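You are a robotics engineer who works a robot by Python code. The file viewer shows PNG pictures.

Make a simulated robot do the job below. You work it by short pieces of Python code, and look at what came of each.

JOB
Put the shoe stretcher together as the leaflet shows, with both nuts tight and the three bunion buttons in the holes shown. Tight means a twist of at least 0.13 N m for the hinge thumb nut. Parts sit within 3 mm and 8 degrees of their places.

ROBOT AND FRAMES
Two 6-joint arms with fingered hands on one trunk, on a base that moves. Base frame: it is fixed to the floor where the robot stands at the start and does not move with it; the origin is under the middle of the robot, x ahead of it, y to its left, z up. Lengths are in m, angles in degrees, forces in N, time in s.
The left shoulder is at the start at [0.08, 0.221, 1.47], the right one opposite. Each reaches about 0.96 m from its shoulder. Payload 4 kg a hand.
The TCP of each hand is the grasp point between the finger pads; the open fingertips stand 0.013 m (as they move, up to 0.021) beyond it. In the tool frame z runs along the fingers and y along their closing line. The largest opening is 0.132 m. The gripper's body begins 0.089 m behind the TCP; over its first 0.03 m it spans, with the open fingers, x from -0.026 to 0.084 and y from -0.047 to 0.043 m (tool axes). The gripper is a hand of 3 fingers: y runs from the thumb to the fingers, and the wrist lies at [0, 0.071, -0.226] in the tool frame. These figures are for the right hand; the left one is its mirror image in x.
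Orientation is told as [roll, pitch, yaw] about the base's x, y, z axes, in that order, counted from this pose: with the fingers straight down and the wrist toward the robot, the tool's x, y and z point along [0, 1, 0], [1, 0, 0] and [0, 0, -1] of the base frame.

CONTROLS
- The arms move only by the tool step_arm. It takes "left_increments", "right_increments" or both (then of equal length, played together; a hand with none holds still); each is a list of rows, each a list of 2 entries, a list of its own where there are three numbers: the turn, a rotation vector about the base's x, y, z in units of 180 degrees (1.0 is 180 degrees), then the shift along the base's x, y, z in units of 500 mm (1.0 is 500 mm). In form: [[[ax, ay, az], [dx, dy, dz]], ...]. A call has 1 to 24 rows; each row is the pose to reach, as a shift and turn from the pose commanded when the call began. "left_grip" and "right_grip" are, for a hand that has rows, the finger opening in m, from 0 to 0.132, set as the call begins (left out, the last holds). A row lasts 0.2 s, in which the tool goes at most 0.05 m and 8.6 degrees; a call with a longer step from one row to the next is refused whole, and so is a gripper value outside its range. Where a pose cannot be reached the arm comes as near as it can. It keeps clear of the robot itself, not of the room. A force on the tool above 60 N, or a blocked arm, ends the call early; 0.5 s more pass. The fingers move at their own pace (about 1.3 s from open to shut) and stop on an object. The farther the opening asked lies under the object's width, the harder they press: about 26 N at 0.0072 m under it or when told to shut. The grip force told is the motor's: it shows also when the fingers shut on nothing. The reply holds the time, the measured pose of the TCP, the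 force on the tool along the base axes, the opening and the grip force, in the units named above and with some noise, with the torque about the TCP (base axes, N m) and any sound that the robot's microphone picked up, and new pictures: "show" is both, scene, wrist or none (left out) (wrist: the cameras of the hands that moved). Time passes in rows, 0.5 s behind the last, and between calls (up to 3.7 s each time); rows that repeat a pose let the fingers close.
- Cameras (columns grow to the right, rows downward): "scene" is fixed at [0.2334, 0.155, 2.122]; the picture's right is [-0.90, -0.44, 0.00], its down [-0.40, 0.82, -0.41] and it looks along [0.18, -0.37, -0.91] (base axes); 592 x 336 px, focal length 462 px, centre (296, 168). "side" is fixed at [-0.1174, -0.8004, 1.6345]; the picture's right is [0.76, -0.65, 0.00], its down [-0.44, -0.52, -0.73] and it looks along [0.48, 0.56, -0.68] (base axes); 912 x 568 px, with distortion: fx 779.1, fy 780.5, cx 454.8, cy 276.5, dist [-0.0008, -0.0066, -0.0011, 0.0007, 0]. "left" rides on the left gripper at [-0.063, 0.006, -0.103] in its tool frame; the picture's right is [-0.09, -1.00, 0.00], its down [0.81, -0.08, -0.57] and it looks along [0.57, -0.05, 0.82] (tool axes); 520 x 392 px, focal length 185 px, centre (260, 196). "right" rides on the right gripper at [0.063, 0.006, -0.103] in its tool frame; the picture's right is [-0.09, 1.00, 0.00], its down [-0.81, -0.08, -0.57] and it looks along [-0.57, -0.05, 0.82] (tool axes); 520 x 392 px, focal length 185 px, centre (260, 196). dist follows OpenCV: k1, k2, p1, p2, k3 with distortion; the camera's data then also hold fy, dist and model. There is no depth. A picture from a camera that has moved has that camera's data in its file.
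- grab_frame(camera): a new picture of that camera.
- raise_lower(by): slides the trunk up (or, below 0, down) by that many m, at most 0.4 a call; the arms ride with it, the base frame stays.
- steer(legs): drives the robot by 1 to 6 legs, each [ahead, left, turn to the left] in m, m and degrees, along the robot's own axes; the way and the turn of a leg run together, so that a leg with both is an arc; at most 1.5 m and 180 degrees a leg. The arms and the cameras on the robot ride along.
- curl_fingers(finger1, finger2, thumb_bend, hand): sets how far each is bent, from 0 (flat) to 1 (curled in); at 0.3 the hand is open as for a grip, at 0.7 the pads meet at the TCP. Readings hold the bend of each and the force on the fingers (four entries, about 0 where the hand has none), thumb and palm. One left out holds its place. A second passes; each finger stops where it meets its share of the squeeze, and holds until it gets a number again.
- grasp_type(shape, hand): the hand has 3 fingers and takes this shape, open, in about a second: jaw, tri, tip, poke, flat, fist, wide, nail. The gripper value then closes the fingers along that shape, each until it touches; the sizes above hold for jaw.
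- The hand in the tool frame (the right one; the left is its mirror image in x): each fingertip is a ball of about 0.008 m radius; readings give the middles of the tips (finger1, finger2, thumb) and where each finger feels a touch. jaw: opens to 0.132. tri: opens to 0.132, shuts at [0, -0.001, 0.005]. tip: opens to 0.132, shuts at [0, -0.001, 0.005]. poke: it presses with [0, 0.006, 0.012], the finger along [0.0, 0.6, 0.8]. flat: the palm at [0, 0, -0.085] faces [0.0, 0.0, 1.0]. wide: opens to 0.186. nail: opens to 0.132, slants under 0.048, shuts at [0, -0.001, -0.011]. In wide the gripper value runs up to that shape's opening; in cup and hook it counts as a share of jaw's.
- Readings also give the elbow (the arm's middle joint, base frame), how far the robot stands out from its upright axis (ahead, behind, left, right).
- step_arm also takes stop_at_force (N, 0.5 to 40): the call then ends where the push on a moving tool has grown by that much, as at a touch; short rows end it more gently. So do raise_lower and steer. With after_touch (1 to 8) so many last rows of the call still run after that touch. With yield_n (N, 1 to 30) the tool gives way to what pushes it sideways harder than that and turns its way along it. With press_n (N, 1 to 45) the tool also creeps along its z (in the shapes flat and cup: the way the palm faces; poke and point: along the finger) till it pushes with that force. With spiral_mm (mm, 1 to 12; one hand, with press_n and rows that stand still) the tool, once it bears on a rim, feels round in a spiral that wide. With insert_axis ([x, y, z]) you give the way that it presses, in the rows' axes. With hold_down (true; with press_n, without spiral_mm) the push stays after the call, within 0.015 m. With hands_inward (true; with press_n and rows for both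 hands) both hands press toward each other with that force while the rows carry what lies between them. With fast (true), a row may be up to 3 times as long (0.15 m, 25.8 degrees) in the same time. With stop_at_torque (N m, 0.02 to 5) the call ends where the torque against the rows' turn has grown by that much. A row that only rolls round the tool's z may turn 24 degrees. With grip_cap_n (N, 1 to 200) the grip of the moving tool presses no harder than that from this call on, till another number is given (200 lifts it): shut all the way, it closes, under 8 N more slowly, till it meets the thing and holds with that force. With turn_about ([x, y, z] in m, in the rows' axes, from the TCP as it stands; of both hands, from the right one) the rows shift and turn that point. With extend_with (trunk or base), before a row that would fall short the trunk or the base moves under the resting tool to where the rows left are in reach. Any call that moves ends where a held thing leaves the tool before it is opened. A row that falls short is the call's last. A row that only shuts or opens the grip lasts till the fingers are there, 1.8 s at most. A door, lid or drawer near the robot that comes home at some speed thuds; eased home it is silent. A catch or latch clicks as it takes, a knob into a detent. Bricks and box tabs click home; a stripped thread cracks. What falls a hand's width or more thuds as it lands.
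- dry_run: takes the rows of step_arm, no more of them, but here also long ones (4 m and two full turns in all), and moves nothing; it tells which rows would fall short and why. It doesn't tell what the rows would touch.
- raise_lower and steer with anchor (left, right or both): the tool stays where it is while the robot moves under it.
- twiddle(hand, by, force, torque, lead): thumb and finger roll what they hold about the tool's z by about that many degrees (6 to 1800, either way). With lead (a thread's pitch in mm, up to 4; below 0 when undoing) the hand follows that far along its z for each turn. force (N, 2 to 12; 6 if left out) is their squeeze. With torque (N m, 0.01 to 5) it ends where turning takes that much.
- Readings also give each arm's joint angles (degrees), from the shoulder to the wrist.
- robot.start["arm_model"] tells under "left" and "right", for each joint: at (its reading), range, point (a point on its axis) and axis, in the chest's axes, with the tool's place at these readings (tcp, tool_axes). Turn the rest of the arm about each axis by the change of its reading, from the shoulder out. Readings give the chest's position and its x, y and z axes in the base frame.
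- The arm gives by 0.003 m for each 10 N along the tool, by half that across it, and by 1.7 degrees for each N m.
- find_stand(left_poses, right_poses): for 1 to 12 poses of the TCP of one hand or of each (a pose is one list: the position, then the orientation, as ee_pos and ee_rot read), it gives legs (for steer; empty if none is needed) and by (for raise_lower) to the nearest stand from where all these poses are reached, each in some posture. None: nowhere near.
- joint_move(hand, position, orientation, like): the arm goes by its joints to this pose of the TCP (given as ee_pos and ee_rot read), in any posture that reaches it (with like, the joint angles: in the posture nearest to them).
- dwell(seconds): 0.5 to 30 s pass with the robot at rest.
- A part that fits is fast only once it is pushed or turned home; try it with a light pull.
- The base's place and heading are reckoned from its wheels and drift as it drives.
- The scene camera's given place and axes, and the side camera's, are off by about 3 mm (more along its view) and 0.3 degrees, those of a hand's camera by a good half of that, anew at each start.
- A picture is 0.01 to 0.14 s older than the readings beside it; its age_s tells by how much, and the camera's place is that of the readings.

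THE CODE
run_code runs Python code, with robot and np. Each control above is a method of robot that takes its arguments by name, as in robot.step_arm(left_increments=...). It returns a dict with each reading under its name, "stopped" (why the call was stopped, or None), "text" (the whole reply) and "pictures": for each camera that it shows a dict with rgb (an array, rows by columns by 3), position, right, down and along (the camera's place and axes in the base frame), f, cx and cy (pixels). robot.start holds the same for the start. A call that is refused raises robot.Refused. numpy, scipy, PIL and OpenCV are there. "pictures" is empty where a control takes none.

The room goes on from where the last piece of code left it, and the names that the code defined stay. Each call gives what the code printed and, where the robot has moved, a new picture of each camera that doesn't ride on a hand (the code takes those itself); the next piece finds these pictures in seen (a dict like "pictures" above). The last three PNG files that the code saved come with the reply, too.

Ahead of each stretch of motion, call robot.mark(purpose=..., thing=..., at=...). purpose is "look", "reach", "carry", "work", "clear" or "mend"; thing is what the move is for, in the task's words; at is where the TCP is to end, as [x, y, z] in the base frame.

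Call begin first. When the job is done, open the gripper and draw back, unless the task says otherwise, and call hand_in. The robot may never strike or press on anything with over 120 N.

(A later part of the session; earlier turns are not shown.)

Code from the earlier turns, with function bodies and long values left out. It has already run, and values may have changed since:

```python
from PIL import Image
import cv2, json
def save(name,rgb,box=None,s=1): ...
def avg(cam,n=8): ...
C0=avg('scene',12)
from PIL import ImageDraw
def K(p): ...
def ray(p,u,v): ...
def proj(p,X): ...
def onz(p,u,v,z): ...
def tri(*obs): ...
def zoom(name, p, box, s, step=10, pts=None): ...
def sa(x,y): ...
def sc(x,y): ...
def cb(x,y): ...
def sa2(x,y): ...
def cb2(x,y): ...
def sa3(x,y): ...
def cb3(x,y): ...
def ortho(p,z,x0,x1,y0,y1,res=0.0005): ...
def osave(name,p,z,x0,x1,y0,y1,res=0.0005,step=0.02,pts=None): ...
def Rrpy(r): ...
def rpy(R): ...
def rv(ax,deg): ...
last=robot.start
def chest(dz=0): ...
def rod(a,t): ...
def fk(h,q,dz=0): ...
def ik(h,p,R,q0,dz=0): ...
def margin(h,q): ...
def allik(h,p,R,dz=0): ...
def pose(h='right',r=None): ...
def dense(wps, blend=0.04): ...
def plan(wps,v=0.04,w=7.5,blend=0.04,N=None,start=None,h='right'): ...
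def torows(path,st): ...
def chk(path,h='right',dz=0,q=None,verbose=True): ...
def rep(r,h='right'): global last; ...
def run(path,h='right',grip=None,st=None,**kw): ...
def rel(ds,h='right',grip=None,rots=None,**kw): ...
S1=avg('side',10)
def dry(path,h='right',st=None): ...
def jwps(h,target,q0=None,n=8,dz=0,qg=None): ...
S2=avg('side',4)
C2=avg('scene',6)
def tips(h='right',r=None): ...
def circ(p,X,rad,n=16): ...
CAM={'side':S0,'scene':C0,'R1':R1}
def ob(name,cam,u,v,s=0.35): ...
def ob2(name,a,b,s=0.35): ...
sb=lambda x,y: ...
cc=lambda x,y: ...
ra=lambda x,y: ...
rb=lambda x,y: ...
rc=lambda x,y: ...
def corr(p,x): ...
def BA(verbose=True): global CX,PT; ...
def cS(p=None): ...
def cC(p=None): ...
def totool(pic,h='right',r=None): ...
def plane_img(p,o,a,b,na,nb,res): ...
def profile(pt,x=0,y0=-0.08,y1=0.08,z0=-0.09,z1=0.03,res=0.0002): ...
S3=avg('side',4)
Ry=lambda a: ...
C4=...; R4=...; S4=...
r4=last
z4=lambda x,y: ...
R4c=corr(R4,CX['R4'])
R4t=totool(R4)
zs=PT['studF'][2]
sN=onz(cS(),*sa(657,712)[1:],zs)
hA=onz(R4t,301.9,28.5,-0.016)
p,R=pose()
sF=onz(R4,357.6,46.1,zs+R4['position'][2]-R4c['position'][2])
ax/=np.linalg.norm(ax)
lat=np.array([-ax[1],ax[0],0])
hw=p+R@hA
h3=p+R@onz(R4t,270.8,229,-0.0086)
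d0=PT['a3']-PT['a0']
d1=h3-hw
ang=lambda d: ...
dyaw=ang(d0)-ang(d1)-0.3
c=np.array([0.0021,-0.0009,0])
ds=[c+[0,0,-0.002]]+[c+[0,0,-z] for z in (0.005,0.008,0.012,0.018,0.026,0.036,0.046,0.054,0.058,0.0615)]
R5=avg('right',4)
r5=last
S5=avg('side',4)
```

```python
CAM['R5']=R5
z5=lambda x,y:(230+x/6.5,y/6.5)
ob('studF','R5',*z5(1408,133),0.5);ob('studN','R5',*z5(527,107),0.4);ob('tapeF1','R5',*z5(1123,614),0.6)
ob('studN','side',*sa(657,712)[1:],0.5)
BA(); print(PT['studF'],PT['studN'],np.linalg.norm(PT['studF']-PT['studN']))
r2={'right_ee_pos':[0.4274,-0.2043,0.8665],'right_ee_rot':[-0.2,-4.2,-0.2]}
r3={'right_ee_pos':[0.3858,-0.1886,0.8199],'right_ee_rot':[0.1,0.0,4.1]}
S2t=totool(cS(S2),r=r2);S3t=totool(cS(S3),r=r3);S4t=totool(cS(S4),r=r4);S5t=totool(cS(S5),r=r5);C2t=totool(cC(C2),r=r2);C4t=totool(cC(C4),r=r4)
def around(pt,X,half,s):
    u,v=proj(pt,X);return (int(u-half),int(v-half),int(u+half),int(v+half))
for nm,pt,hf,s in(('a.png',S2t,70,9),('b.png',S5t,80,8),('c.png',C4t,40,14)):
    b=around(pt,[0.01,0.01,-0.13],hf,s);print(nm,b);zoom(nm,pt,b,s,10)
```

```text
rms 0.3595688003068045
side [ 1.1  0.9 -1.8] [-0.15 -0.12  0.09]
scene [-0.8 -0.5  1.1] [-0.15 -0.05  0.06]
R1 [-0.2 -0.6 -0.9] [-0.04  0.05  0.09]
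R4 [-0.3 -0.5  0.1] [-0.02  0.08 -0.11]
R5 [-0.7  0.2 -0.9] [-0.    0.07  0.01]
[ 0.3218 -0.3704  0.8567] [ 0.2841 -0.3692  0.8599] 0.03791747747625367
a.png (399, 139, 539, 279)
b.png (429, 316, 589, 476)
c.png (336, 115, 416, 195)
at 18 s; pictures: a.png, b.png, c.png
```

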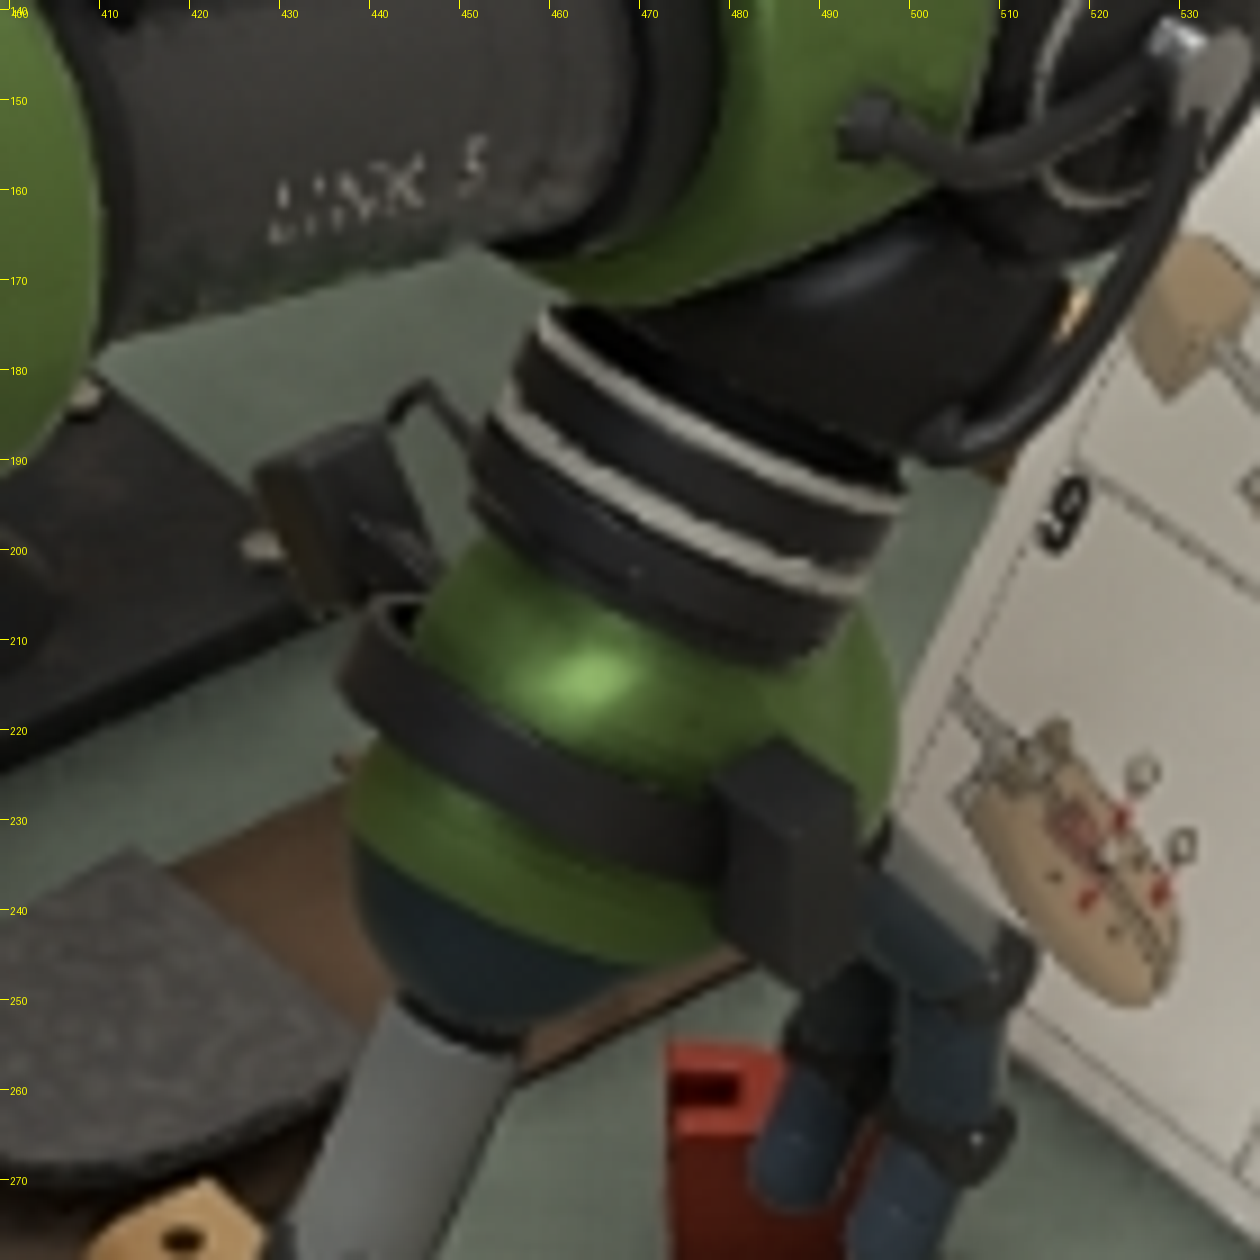

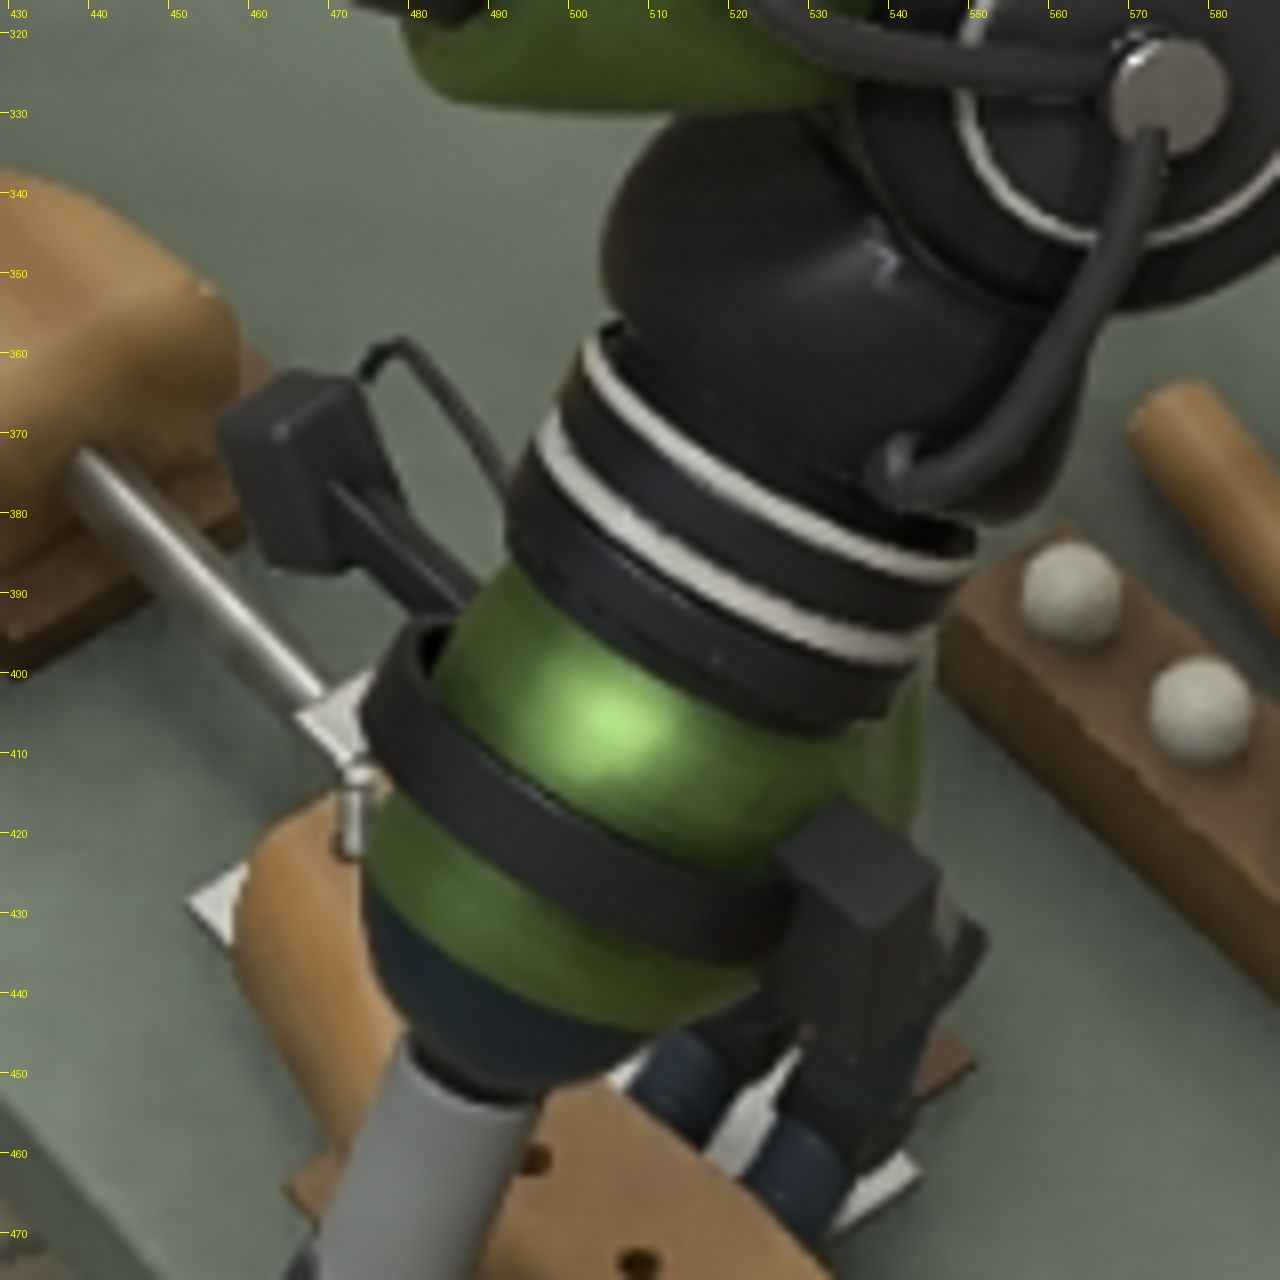

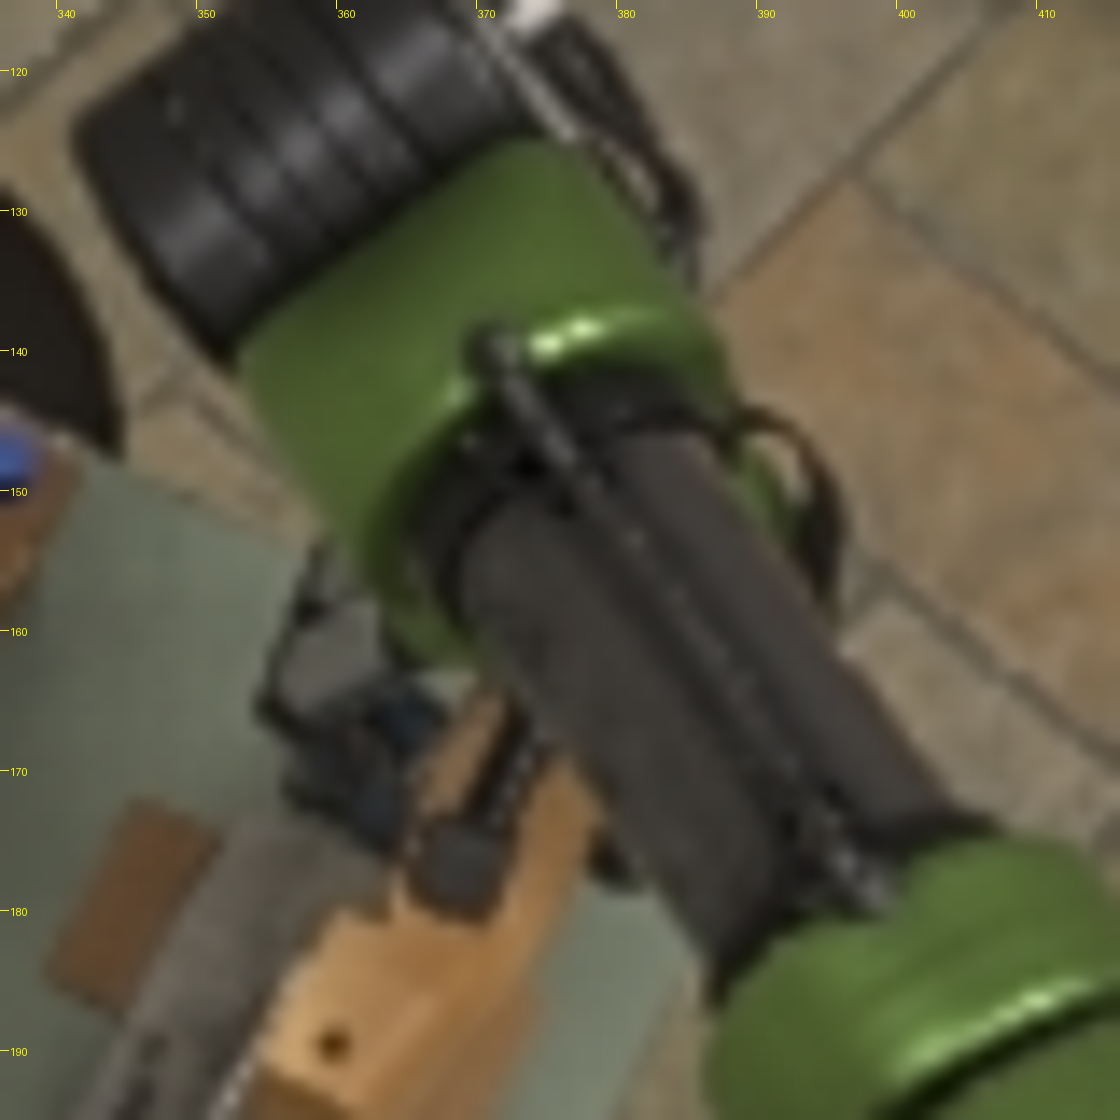

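```python
za=lambda x,y:(S2t,399+x/9,139+y/9); zb=lambda x,y:(S5t,429+x/8,316+y/8); zc=lambda x,y:(C4t,336+x/14,115+y/14)
print('box top near',tri(za(795,838),zb(868,925)),'bottom',tri(za(810,988),zb(850,1060)),'top back',tri(za(778,738),zb(843,800)),'right',tri(za(853,783),zb(938,878)))
print('cam ctr',tri(za(345,505),zb(308,470),zc(462,862)),'cable',tri(za(425,385),zb(400,343)))
for z in (0.855,0.856,0.857,0.858):
    R5c=corr(R5,CX['R5']);a=onz(R5c,*z5(1408,133),z);b=onz(R5c,*z5(527,107),z);print(z,a,b,np.linalg.norm(a-b))
# hand model in the tool frame: spheres
def hand_spheres(open_=0.05,h='right'):
    S=[]
    def cap(a,b,r0,r1,n=5):
        for u in np.linspace(0,1,n): S.append(np.r_[np.array(a)*(1-u)+np.array(b)*u,r0*(1-u)+r1*u])
    t=open_/2+0.008
    for x,sg in((0,-1),(0.012,1),(-0.012,1)):
        mid=0.036+0.5*t;dis=t+0.011
        cap([x,sg*t,0.005],[x,sg*dis,-0.015],0.008,0.010,4);cap([x,sg*dis,-0.015],[x*1.1,sg*mid,-0.046],0.010,0.012);cap([x*1.1,sg*mid,-0.046],[x*1.2,sg*0.030,-0.09],0.012,0.013)
    cap([0,-0.018,-0.108],[0,0.018,-0.108],0.028,0.028);cap([0,-0.01,-0.118],[0,0.02,-0.125],0.029,0.029)
    cap([0,0.012,-0.143],[0,0.045,-0.19],0.031,0.036);S.append(np.array([0,0.071,-0.226,0.052]))
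    cap([0.03,0.004,-0.112],[0.066,0.005,-0.108],0.006,0.006);cap([0.066,0.005,-0.103],[0.074,0.005,-0.113],0.014,0.014,2)
    cap([-0.038,0.002,-0.098],[-0.038,0.002,-0.124],0.011,0.011,3)
    S=np.array(S)
    if h=='left': S[:,0]*=-1
    return S
def drawS(name,pt,S,box,s):
    zoom(name,pt,box,s,10);im=Image.open(name);d=ImageDraw.Draw(im)
    for c in S:
        q=(circ(pt,c[:3],c[3],20)-box[:2])*s;d.line([tuple(x) for x in np.vstack([q,q[:1]])],fill=(255,0,255))
    im.save(name)
drawS('a.png',S5t,hand_spheres(0.032),(440,270,630,510),5)
drawS('b.png',C2t,hand_spheres(0.066),(240,165,330,250),12)
```

```text
box top near (array([-0.0446, -0.006 , -0.1352]), [0.0004, 0.0004]) bottom (array([-0.0446, -0.0051, -0.1048]), [0.0005, 0.0005]) top back (array([-0.0308,  0.0036, -0.1395]), [0.0007, 0.0007]) right (array([-0.0505, -0.0002, -0.1457]), [0.0003, 0.0003])
cam ctr (array([ 0.0718,  0.0071, -0.118 ]), [0.0014, 0.001, 0.0015]) cable (array([ 0.0663,  0.019 , -0.1387]), [0.0005, 0.0005])
0.855 [ 0.3231 -0.3702  0.855 ] [ 0.2851 -0.3684  0.855 ] 0.03810196949879546
0.856 [ 0.3224 -0.3704  0.856 ] [ 0.2849 -0.3686  0.856 ] 0.03756409037106137
0.857 [ 0.3216 -0.3705  0.857 ] [ 0.2847 -0.3687  0.857 ] 0.03702621124332733
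0.858 [ 0.3209 -0.3706  0.858 ] [ 0.2845 -0.3689  0.858 ] 0.036488332115593235
at 18 s; pictures: a.png, b.png
```

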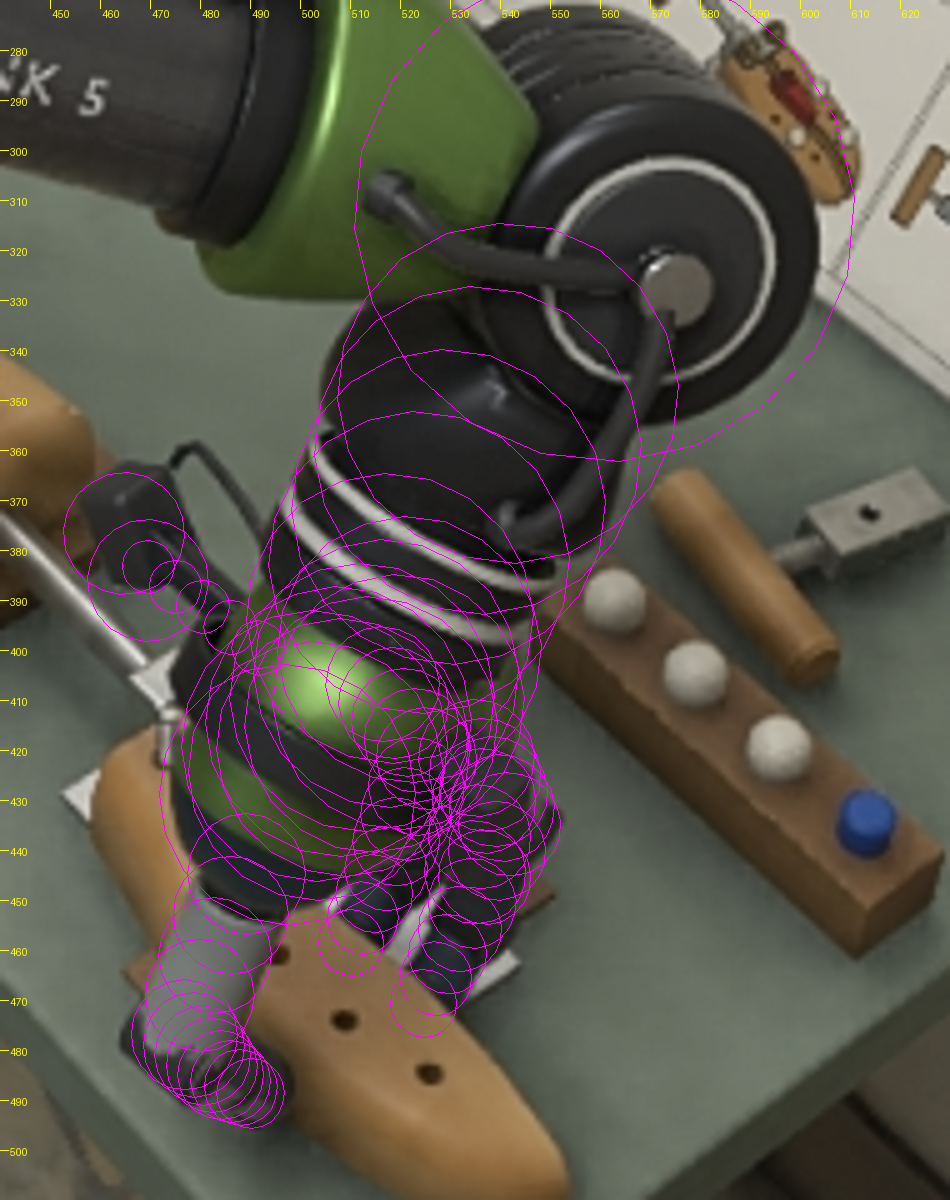

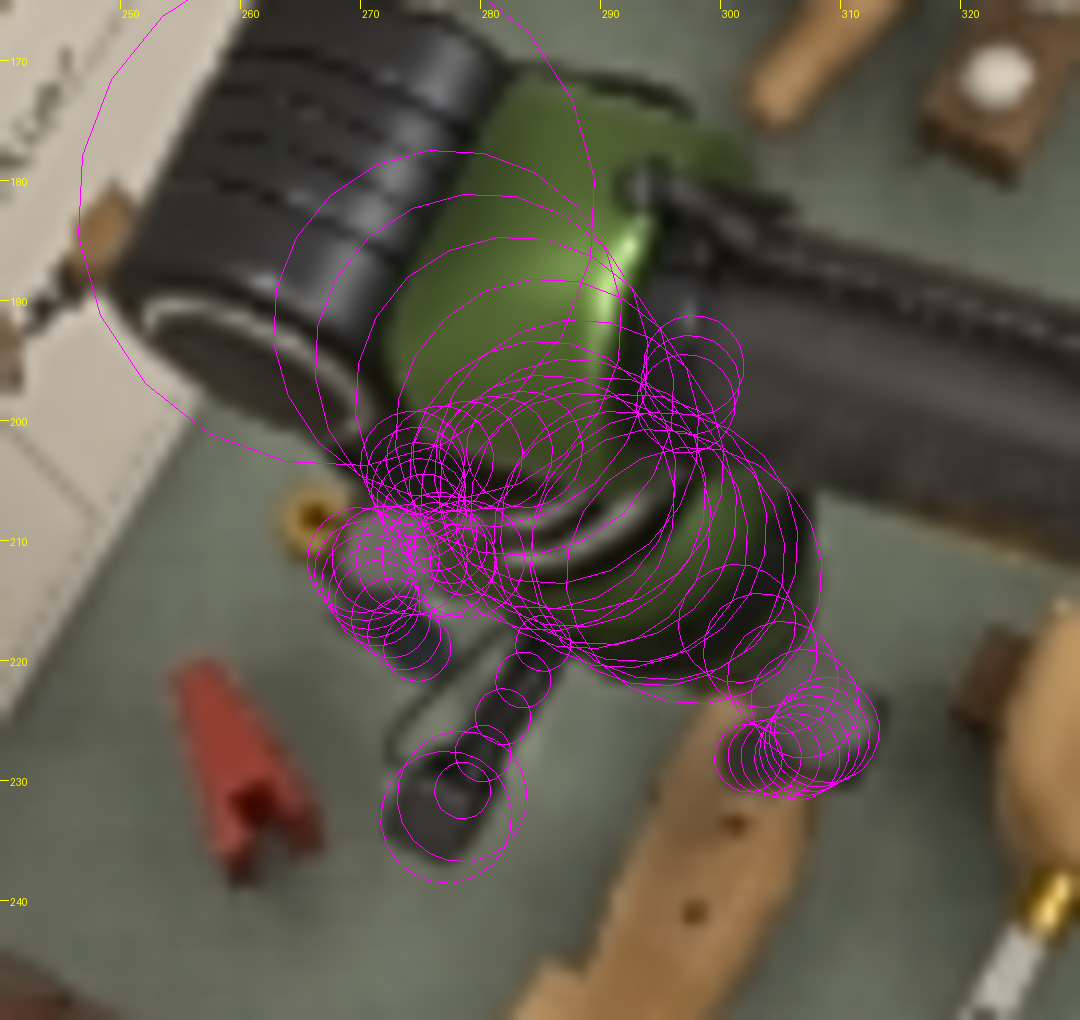

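```python
zoom('a.png',S1,(370,0,600,260),5.5,10)
zoom('b.png',C0,(70,165,260,336),7.5,10)
```

```text
at 18 s; pictures: a.png, b.png
```

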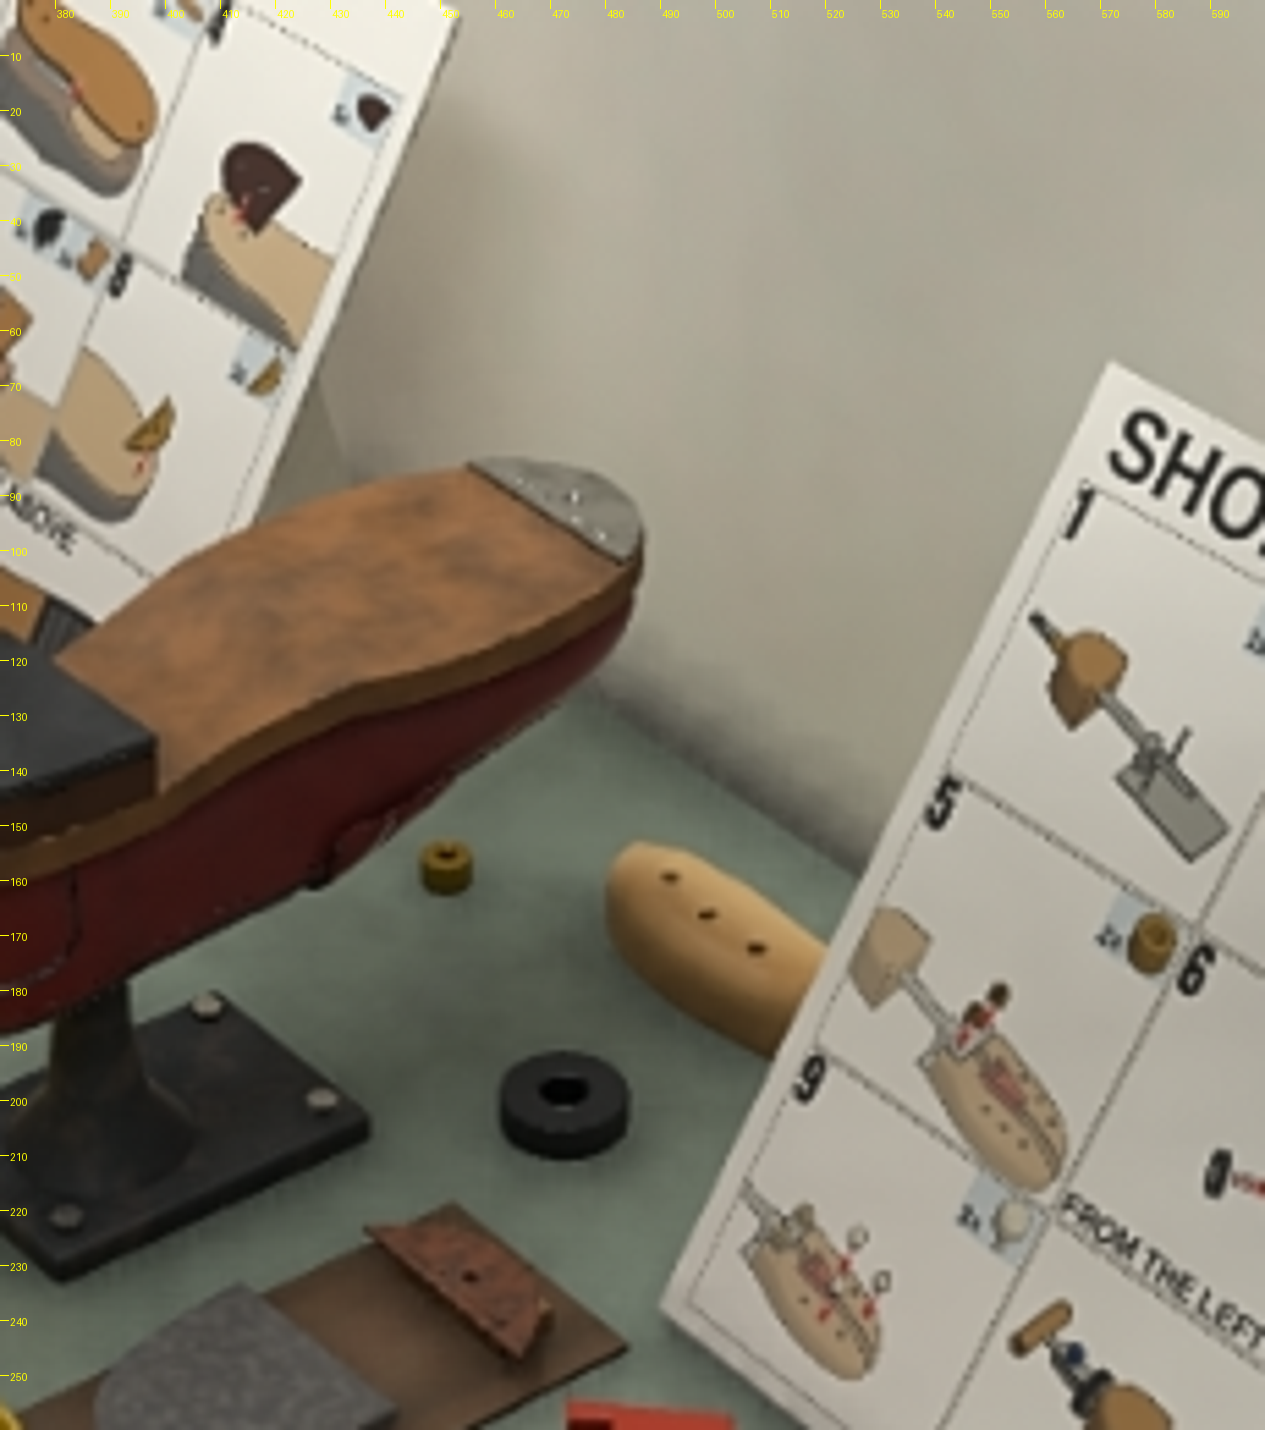

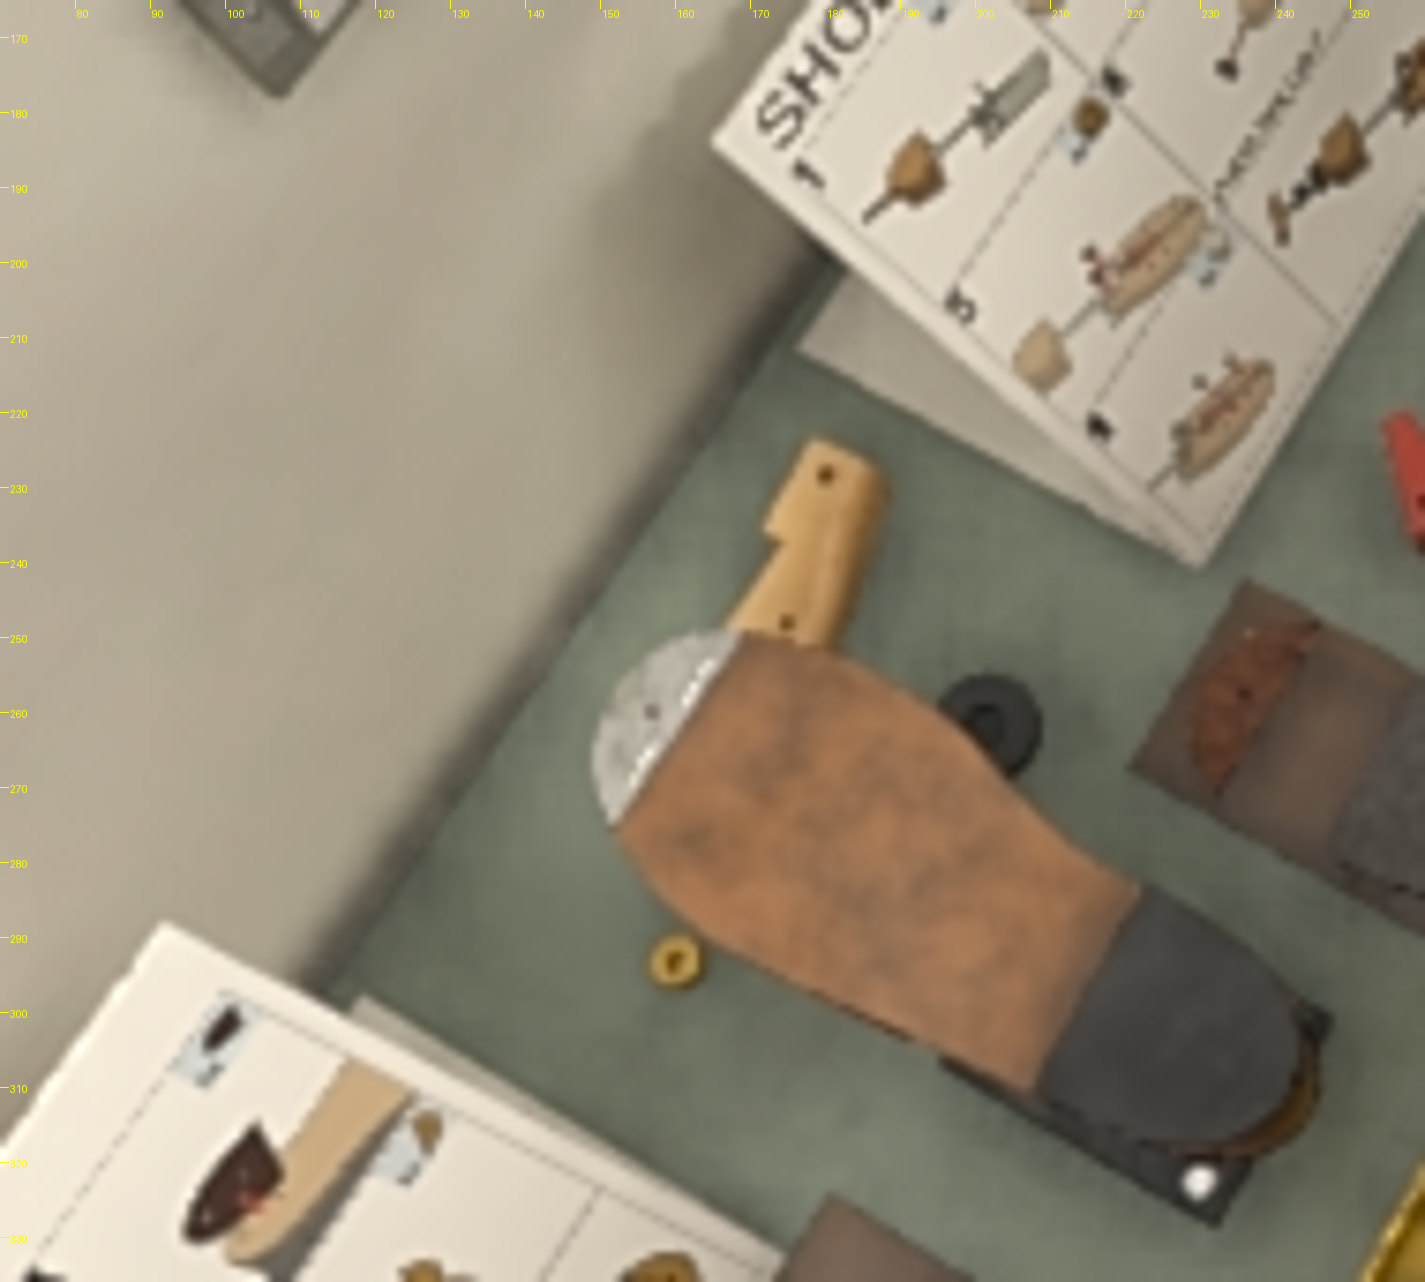

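```python
from scipy.spatial import cKDTree
Sx=cS();Cx=cC()
s6=lambda x,y:(Sx,370+x/5.5,y/5.5); c6=lambda x,y:(Cx,70+x/7.5,165+y/7.5)
L1tl=tri(s6(1110,360),c6(710,143));L1bl=tri(s6(660,1308),c6(1202,568));L2tr=tri(s6(462,12),c6(163,922));print(L1tl,L1bl,L2tr)
L1tl=L1tl[0];L1bl=L1bl[0];L2tr=L2tr[0]
L1tr=tri((Sx,817,200),(Cx,252,63.5))[0];L1br=tri((Sx,692,398),(Cx,298.5,130))[0];print(L1tr,L1br)
print('L2 foot',onz(*c6(360,995),0.803),'L2 icon',tri(s6(373,112),c6(225,1027)),tri(s6(263,376),c6(428,1130)))
toe=tri(s6(574,495),c6(653,712));print('toe',toe)
outl=[(740,632),(700,632),(650,648),(612,690),(593,740),(596,785),(612,825),(645,880),(690,927),(780,980),(910,1043),(1035,1100),(1130,1150),(1230,1160),(1300,1130),(1320,1070),(1290,1000),(1220,935),(1143,885),(1070,840),(1005,775),(960,722),(900,683),(820,647),(780,637)]
SH=np.array([onz(*c6(*q),0.972 if q[0]<1000 else 0.965) for q in outl]);print(SH[:,:2].round(3).tolist())
def quad(a,b,c,n=80):
    u,v=np.meshgrid(np.linspace(0,1,n),np.linspace(0,1,n));return (a+u[...,None]*(b-a)+v[...,None]*(c-a)).reshape(-1,3)
from matplotlib.path import Path as MP
g=np.stack(np.meshgrid(np.arange(0.40,0.70,0.003),np.arange(0,0.14,0.003)),-1).reshape(-1,2);ins=g[MP(SH[:,:2]).contains_points(g)]
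edge=np.vstack([np.linspace(SH[i,:2],SH[(i+1)%len(SH),:2],10) for i in range(len(SH))]);ins=np.vstack([ins,edge])
zb_=lambda x: np.interp(x,[0.42,0.56,0.68],[0.885,0.89,0.945])
shoe=np.vstack([np.c_[ins,zb_(ins[:,0])+u*(0.976-zb_(ins[:,0]))] for u in np.linspace(0,1,16)])
up=L1tl-L1bl;side_=L1tl-L1tr
ENV={'shoe':shoe,'leaf1':quad(L1bl,L1br,L1tl,120),'leaf2':quad(L2tr-up*(L2tr[2]-0.803)/up[2],L2tr-up*(L2tr[2]-0.803)/up[2]+side_,L2tr,120)}
print('L2 bottom',L2tr-up*(L2tr[2]-0.803)/up[2])
TR={k:cKDTree(v) for k,v in ENV.items()}
wl=[onz(*c6(*q),0.802) for q in [(330,985),(560,668),(800,310)]];print('bench back edge',wl)
def hs(open_,h):
    S=hand_spheres(open_,h);sg=1 if h=='right' else -1
    S[-3:,:3]=[[-0.04*sg,0,z] for z in(-0.112,-0.124,-0.136)];S[-5:-3,2]-=0.005;return S
def clear(p,R,open_=0.05,h='right',extra=None,box=False):
    S=hs(open_,h)
    if not box: S=S[:-3]
    if extra is not None: S=np.vstack([S,extra])
    X=S[:,:3]@R.T+p;o={k:round(float((t.query(X)[0]-S[:,3]).min()*1e3)) for k,t in TR.items()}
    o['wall']=round(float((0.775+0.047*X[:,1]-X[:,0]-S[:,3]).min()*1e3));return o
B0=onz(*c6(826,474),0.8365);B1=PT['Bh1'];B3=onz(Sx,*sa2(654,236)[1:],0.8288);print(B0,B1,B3)
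```

```text
(array([ 0.717 , -0.0975,  1.0662]), [0.0004, 0.0004]) (array([ 0.5666, -0.0922,  0.8063]), [0.0003, 0.0003]) (array([0.7273, 0.1885, 1.0654]), [0.0001, 0.0001])
[ 0.6967 -0.5157  1.0664] [ 0.5482 -0.5119  0.8077]
L2 foot [0.7682 0.1866 0.803 ] L2 icon (array([0.7064, 0.2071, 1.0325]), [0.0003, 0.0003]) (array([0.6609, 0.2087, 0.9562]), [0.0007, 0.0007])
toe (array([0.6647, 0.0629, 0.9744]), [0.0004, 0.0004])
[[0.654, 0.027], [0.666, 0.033], [0.678, 0.045], [0.682, 0.063], [0.678, 0.08], [0.669, 0.092], [0.657, 0.101], [0.637, 0.111], [0.615, 0.117], [0.58, 0.119], [0.532, 0.117], [0.488, 0.115], [0.453, 0.115], [0.423, 0.103], [0.407, 0.085], [0.41, 0.066], [0.429, 0.051], [0.46, 0.043], [0.491, 0.04], [0.52, 0.038], [0.55, 0.029], [0.571, 0.021], [0.596, 0.018], [0.627, 0.019], [0.641, 0.022]]
Traceback (most recent call last):
  File "code30", line 14, in <module>
    from matplotlib.path import Path as MP
ModuleNotFoundError: No module named 'matplotlib'
at 18 s; pictures: none, as the robot has not moved
```

```python
g=np.stack(np.meshgrid(np.arange(0.40,0.70,0.003),np.arange(0,0.14,0.003)),-1).reshape(-1,2)
cont=(SH[:,:2]*1000).astype(np.float32)
ins=g[[cv2.pointPolygonTest(cont,(float(a*1000),float(b*1000)),False)>=0 for a,b in g]]
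edge=np.vstack([np.linspace(SH[i,:2],SH[(i+1)%len(SH),:2],10) for i in range(len(SH))]);ins=np.vstack([ins,edge])
zb_=lambda x: np.interp(x,[0.42,0.56,0.68],[0.885,0.89,0.945])
shoe=np.vstack([np.c_[ins,zb_(ins[:,0])+u*(0.976-zb_(ins[:,0]))] for u in np.linspace(0,1,16)])
up=L1tl-L1bl;side_=L1tl-L1tr
ENV={'shoe':shoe,'leaf1':quad(L1bl,L1br,L1tl,120),'leaf2':quad(L2tr-up*(L2tr[2]-0.803)/up[2],L2tr-up*(L2tr[2]-0.803)/up[2]+side_,L2tr,120)}
print('L2 bottom',L2tr-up*(L2tr[2]-0.803)/up[2])
TR={k:cKDTree(v) for k,v in ENV.items()}
wl=[onz(*c6(*q),0.802) for q in [(330,985),(560,668),(800,310)]];print('bench back edge',wl)
def hs(open_,h):
    S=hand_spheres(open_,h);sg=1 if h=='right' else -1
    S[-3:,:3]=[[-0.04*sg,0,z] for z in(-0.112,-0.124,-0.136)];S[-5:-3,2]-=0.005;return S
def clear(p,R,open_=0.05,h='right',extra=None,box=False):
    S=hs(open_,h)
    if not box: S=S[:-3]
    if extra is not None: S=np.vstack([S,extra])
    X=S[:,:3]@R.T+p;o={k:round(float((t.query(X)[0]-S[:,3]).min()*1e3)) for k,t in TR.items()}
    o['wall']=round(float((0.775+0.047*X[:,1]-X[:,0]-S[:,3]).min()*1e3));return o
B0=onz(*c6(826,474),0.8365);B1=PT['Bh1'];B3=onz(Sx,*sa2(654,236)[1:],0.8288);print(B0,B1,B3)
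dB=B3-B0;hd=np.degrees(np.arctan2(-dB[0],dB[1]));print('B hinge->h3 heading from +y (ccw)',hd,'axis',hd-2.45)
aB=np.radians(hd-2.45);eB=np.array([-np.sin(aB),np.cos(aB),0]);nB=np.array([np.cos(aB),np.sin(aB),0])
Rz=lambda a: rv([0,0,1],a); Rx=lambda a: rv([1,0,0],a)
for s_ in(0.050,0.056):
  for yaw in (180,174,168):
    for roll in (0,6,12):
      for pit in (0,6):
        p=B0+s_*eB-0.012*nB;p[2]=0.8235;R=Ry(pit)@Rx(roll)@Rrpy([0,0,yaw])
        print(s_,yaw,roll,pit,clear(p,R,0.056),clear(p,R,0.056,box=True)['shoe'])
```

```text
L2 bottom [0.5755 0.1939 0.803 ]
bench back edge [array([0.7808, 0.1885, 0.802 ]), array([0.7709, 0.0506, 0.802 ]), array([ 0.766 , -0.1149,  0.802 ])]
[ 0.7072 -0.0552  0.8365] [0.6917 0.     0.8292] [0.6982 0.0482 0.8288]
B hinge->h3 heading from +y (ccw) 5.004690065248612 axis 2.5546900652486118
0.05 180 0 0 {'shoe': 4, 'leaf1': 26, 'leaf2': 160, 'wall': 16} 4
0.05 180 0 6 {'shoe': 11, 'leaf1': 37, 'leaf2': 154, 'wall': 11} 11
0.05 180 6 0 {'shoe': 19, 'leaf1': 28, 'leaf2': 179, 'wall': 16} 16
0.05 180 6 6 {'shoe': 24, 'leaf1': 35, 'leaf2': 176, 'wall': 11} 24
0.05 180 12 0 {'shoe': 28, 'leaf1': 21, 'leaf2': 184, 'wall': 15} 24
0.05 180 12 6 {'shoe': 31, 'leaf1': 17, 'leaf2': 184, 'wall': 11} 31
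0.05 174 0 0 {'shoe': 1, 'leaf1': 21, 'leaf2': 153, 'wall': 16} 1
0.05 174 0 6 {'shoe': 9, 'leaf1': 30, 'leaf2': 147, 'wall': 11} 9
0.05 174 6 0 {'shoe': 16, 'leaf1': 21, 'leaf2': 173, 'wall': 16} 16
0.05 174 6 6 {'shoe': 23, 'leaf1': 31, 'leaf2': 169, 'wall': 11} 23
0.05 174 12 0 {'shoe': 26, 'leaf1': 25, 'leaf2': 178, 'wall': 15} 26
0.05 174 12 6 {'shoe': 29, 'leaf1': 22, 'leaf2': 179, 'wall': 11} 29
0.05 168 0 0 {'shoe': -1, 'leaf1': 16, 'leaf2': 146, 'wall': 16} -1
0.05 168 0 6 {'shoe': 7, 'leaf1': 25, 'leaf2': 139, 'wall': 12} 7
0.05 168 6 0 {'shoe': 14, 'leaf1': 15, 'leaf2': 168, 'wall': 16} 14
0.05 168 6 6 {'shoe': 21, 'leaf1': 24, 'leaf2': 162, 'wall': 12} 21
0.05 168 12 0 {'shoe': 25, 'leaf1': 19, 'leaf2': 173, 'wall': 16} 25
0.05 168 12 6 {'shoe': 28, 'leaf1': 26, 'leaf2': 174, 'wall': 12} 28
0.056 180 0 0 {'shoe': -2, 'leaf1': 29, 'leaf2': 155, 'wall': 16} -2
0.056 180 0 6 {'shoe': 6, 'leaf1': 39, 'leaf2': 148, 'wall': 12} 6
0.056 180 6 0 {'shoe': 13, 'leaf1': 28, 'leaf2': 173, 'wall': 16} 12
0.056 180 6 6 {'shoe': 20, 'leaf1': 38, 'leaf2': 171, 'wall': 12} 20
0.056 180 12 0 {'shoe': 23, 'leaf1': 27, 'leaf2': 178, 'wall': 16} 20
0.056 180 12 6 {'shoe': 27, 'leaf1': 22, 'leaf2': 178, 'wall': 11} 27
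0.056 174 0 0 {'shoe': -4, 'leaf1': 24, 'leaf2': 148, 'wall': 16} -4
0.056 174 0 6 {'shoe': 4, 'leaf1': 33, 'leaf2': 141, 'wall': 12} 4
0.056 174 6 0 {'shoe': 11, 'leaf1': 22, 'leaf2': 168, 'wall': 16} 11
0.056 174 6 6 {'shoe': 18, 'leaf1': 31, 'leaf2': 163, 'wall': 12} 18
0.056 174 12 0 {'shoe': 22, 'leaf1': 25, 'leaf2': 172, 'wall': 16} 22
0.056 174 12 6 {'shoe': 25, 'leaf1': 27, 'leaf2': 173, 'wall': 12} 25
0.056 168 0 0 {'shoe': -6, 'leaf1': 20, 'leaf2': 141, 'wall': 17} -6
0.056 168 0 6 {'shoe': 2, 'leaf1': 28, 'leaf2': 134, 'wall': 12} 2
0.056 168 6 0 {'shoe': 9, 'leaf1': 16, 'leaf2': 162, 'wall': 17} 9
0.056 168 6 6 {'shoe': 16, 'leaf1': 25, 'leaf2': 156, 'wall': 12} 16
0.056 168 12 0 {'shoe': 20, 'leaf1': 19, 'leaf2': 167, 'wall': 16} 20
0.056 168 12 6 {'shoe': 24, 'leaf1': 27, 'leaf2': 168, 'wall': 12} 24
at 18 s; pictures: none, as the robot has not moved
```

```python
Image.fromarray(np.vstack([np.array(Image.fromarray(C0['rgb']).crop((270,20,370,140)).resize((1000,1200),Image.BICUBIC))])).save('a.png')
R0p=robot.start['pictures']['right']
zoom('b.png',R0p,(240,0,360,200),6,10)
print('rod end',onz(corr(R5,CX['R5']),317.7,141.3,0.8285), PT['studF'])
```

```text
rod end [ 0.3003 -0.4128  0.8285] [ 0.3218 -0.3704  0.8567]
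at 18 s; pictures: a.png, b.png
```

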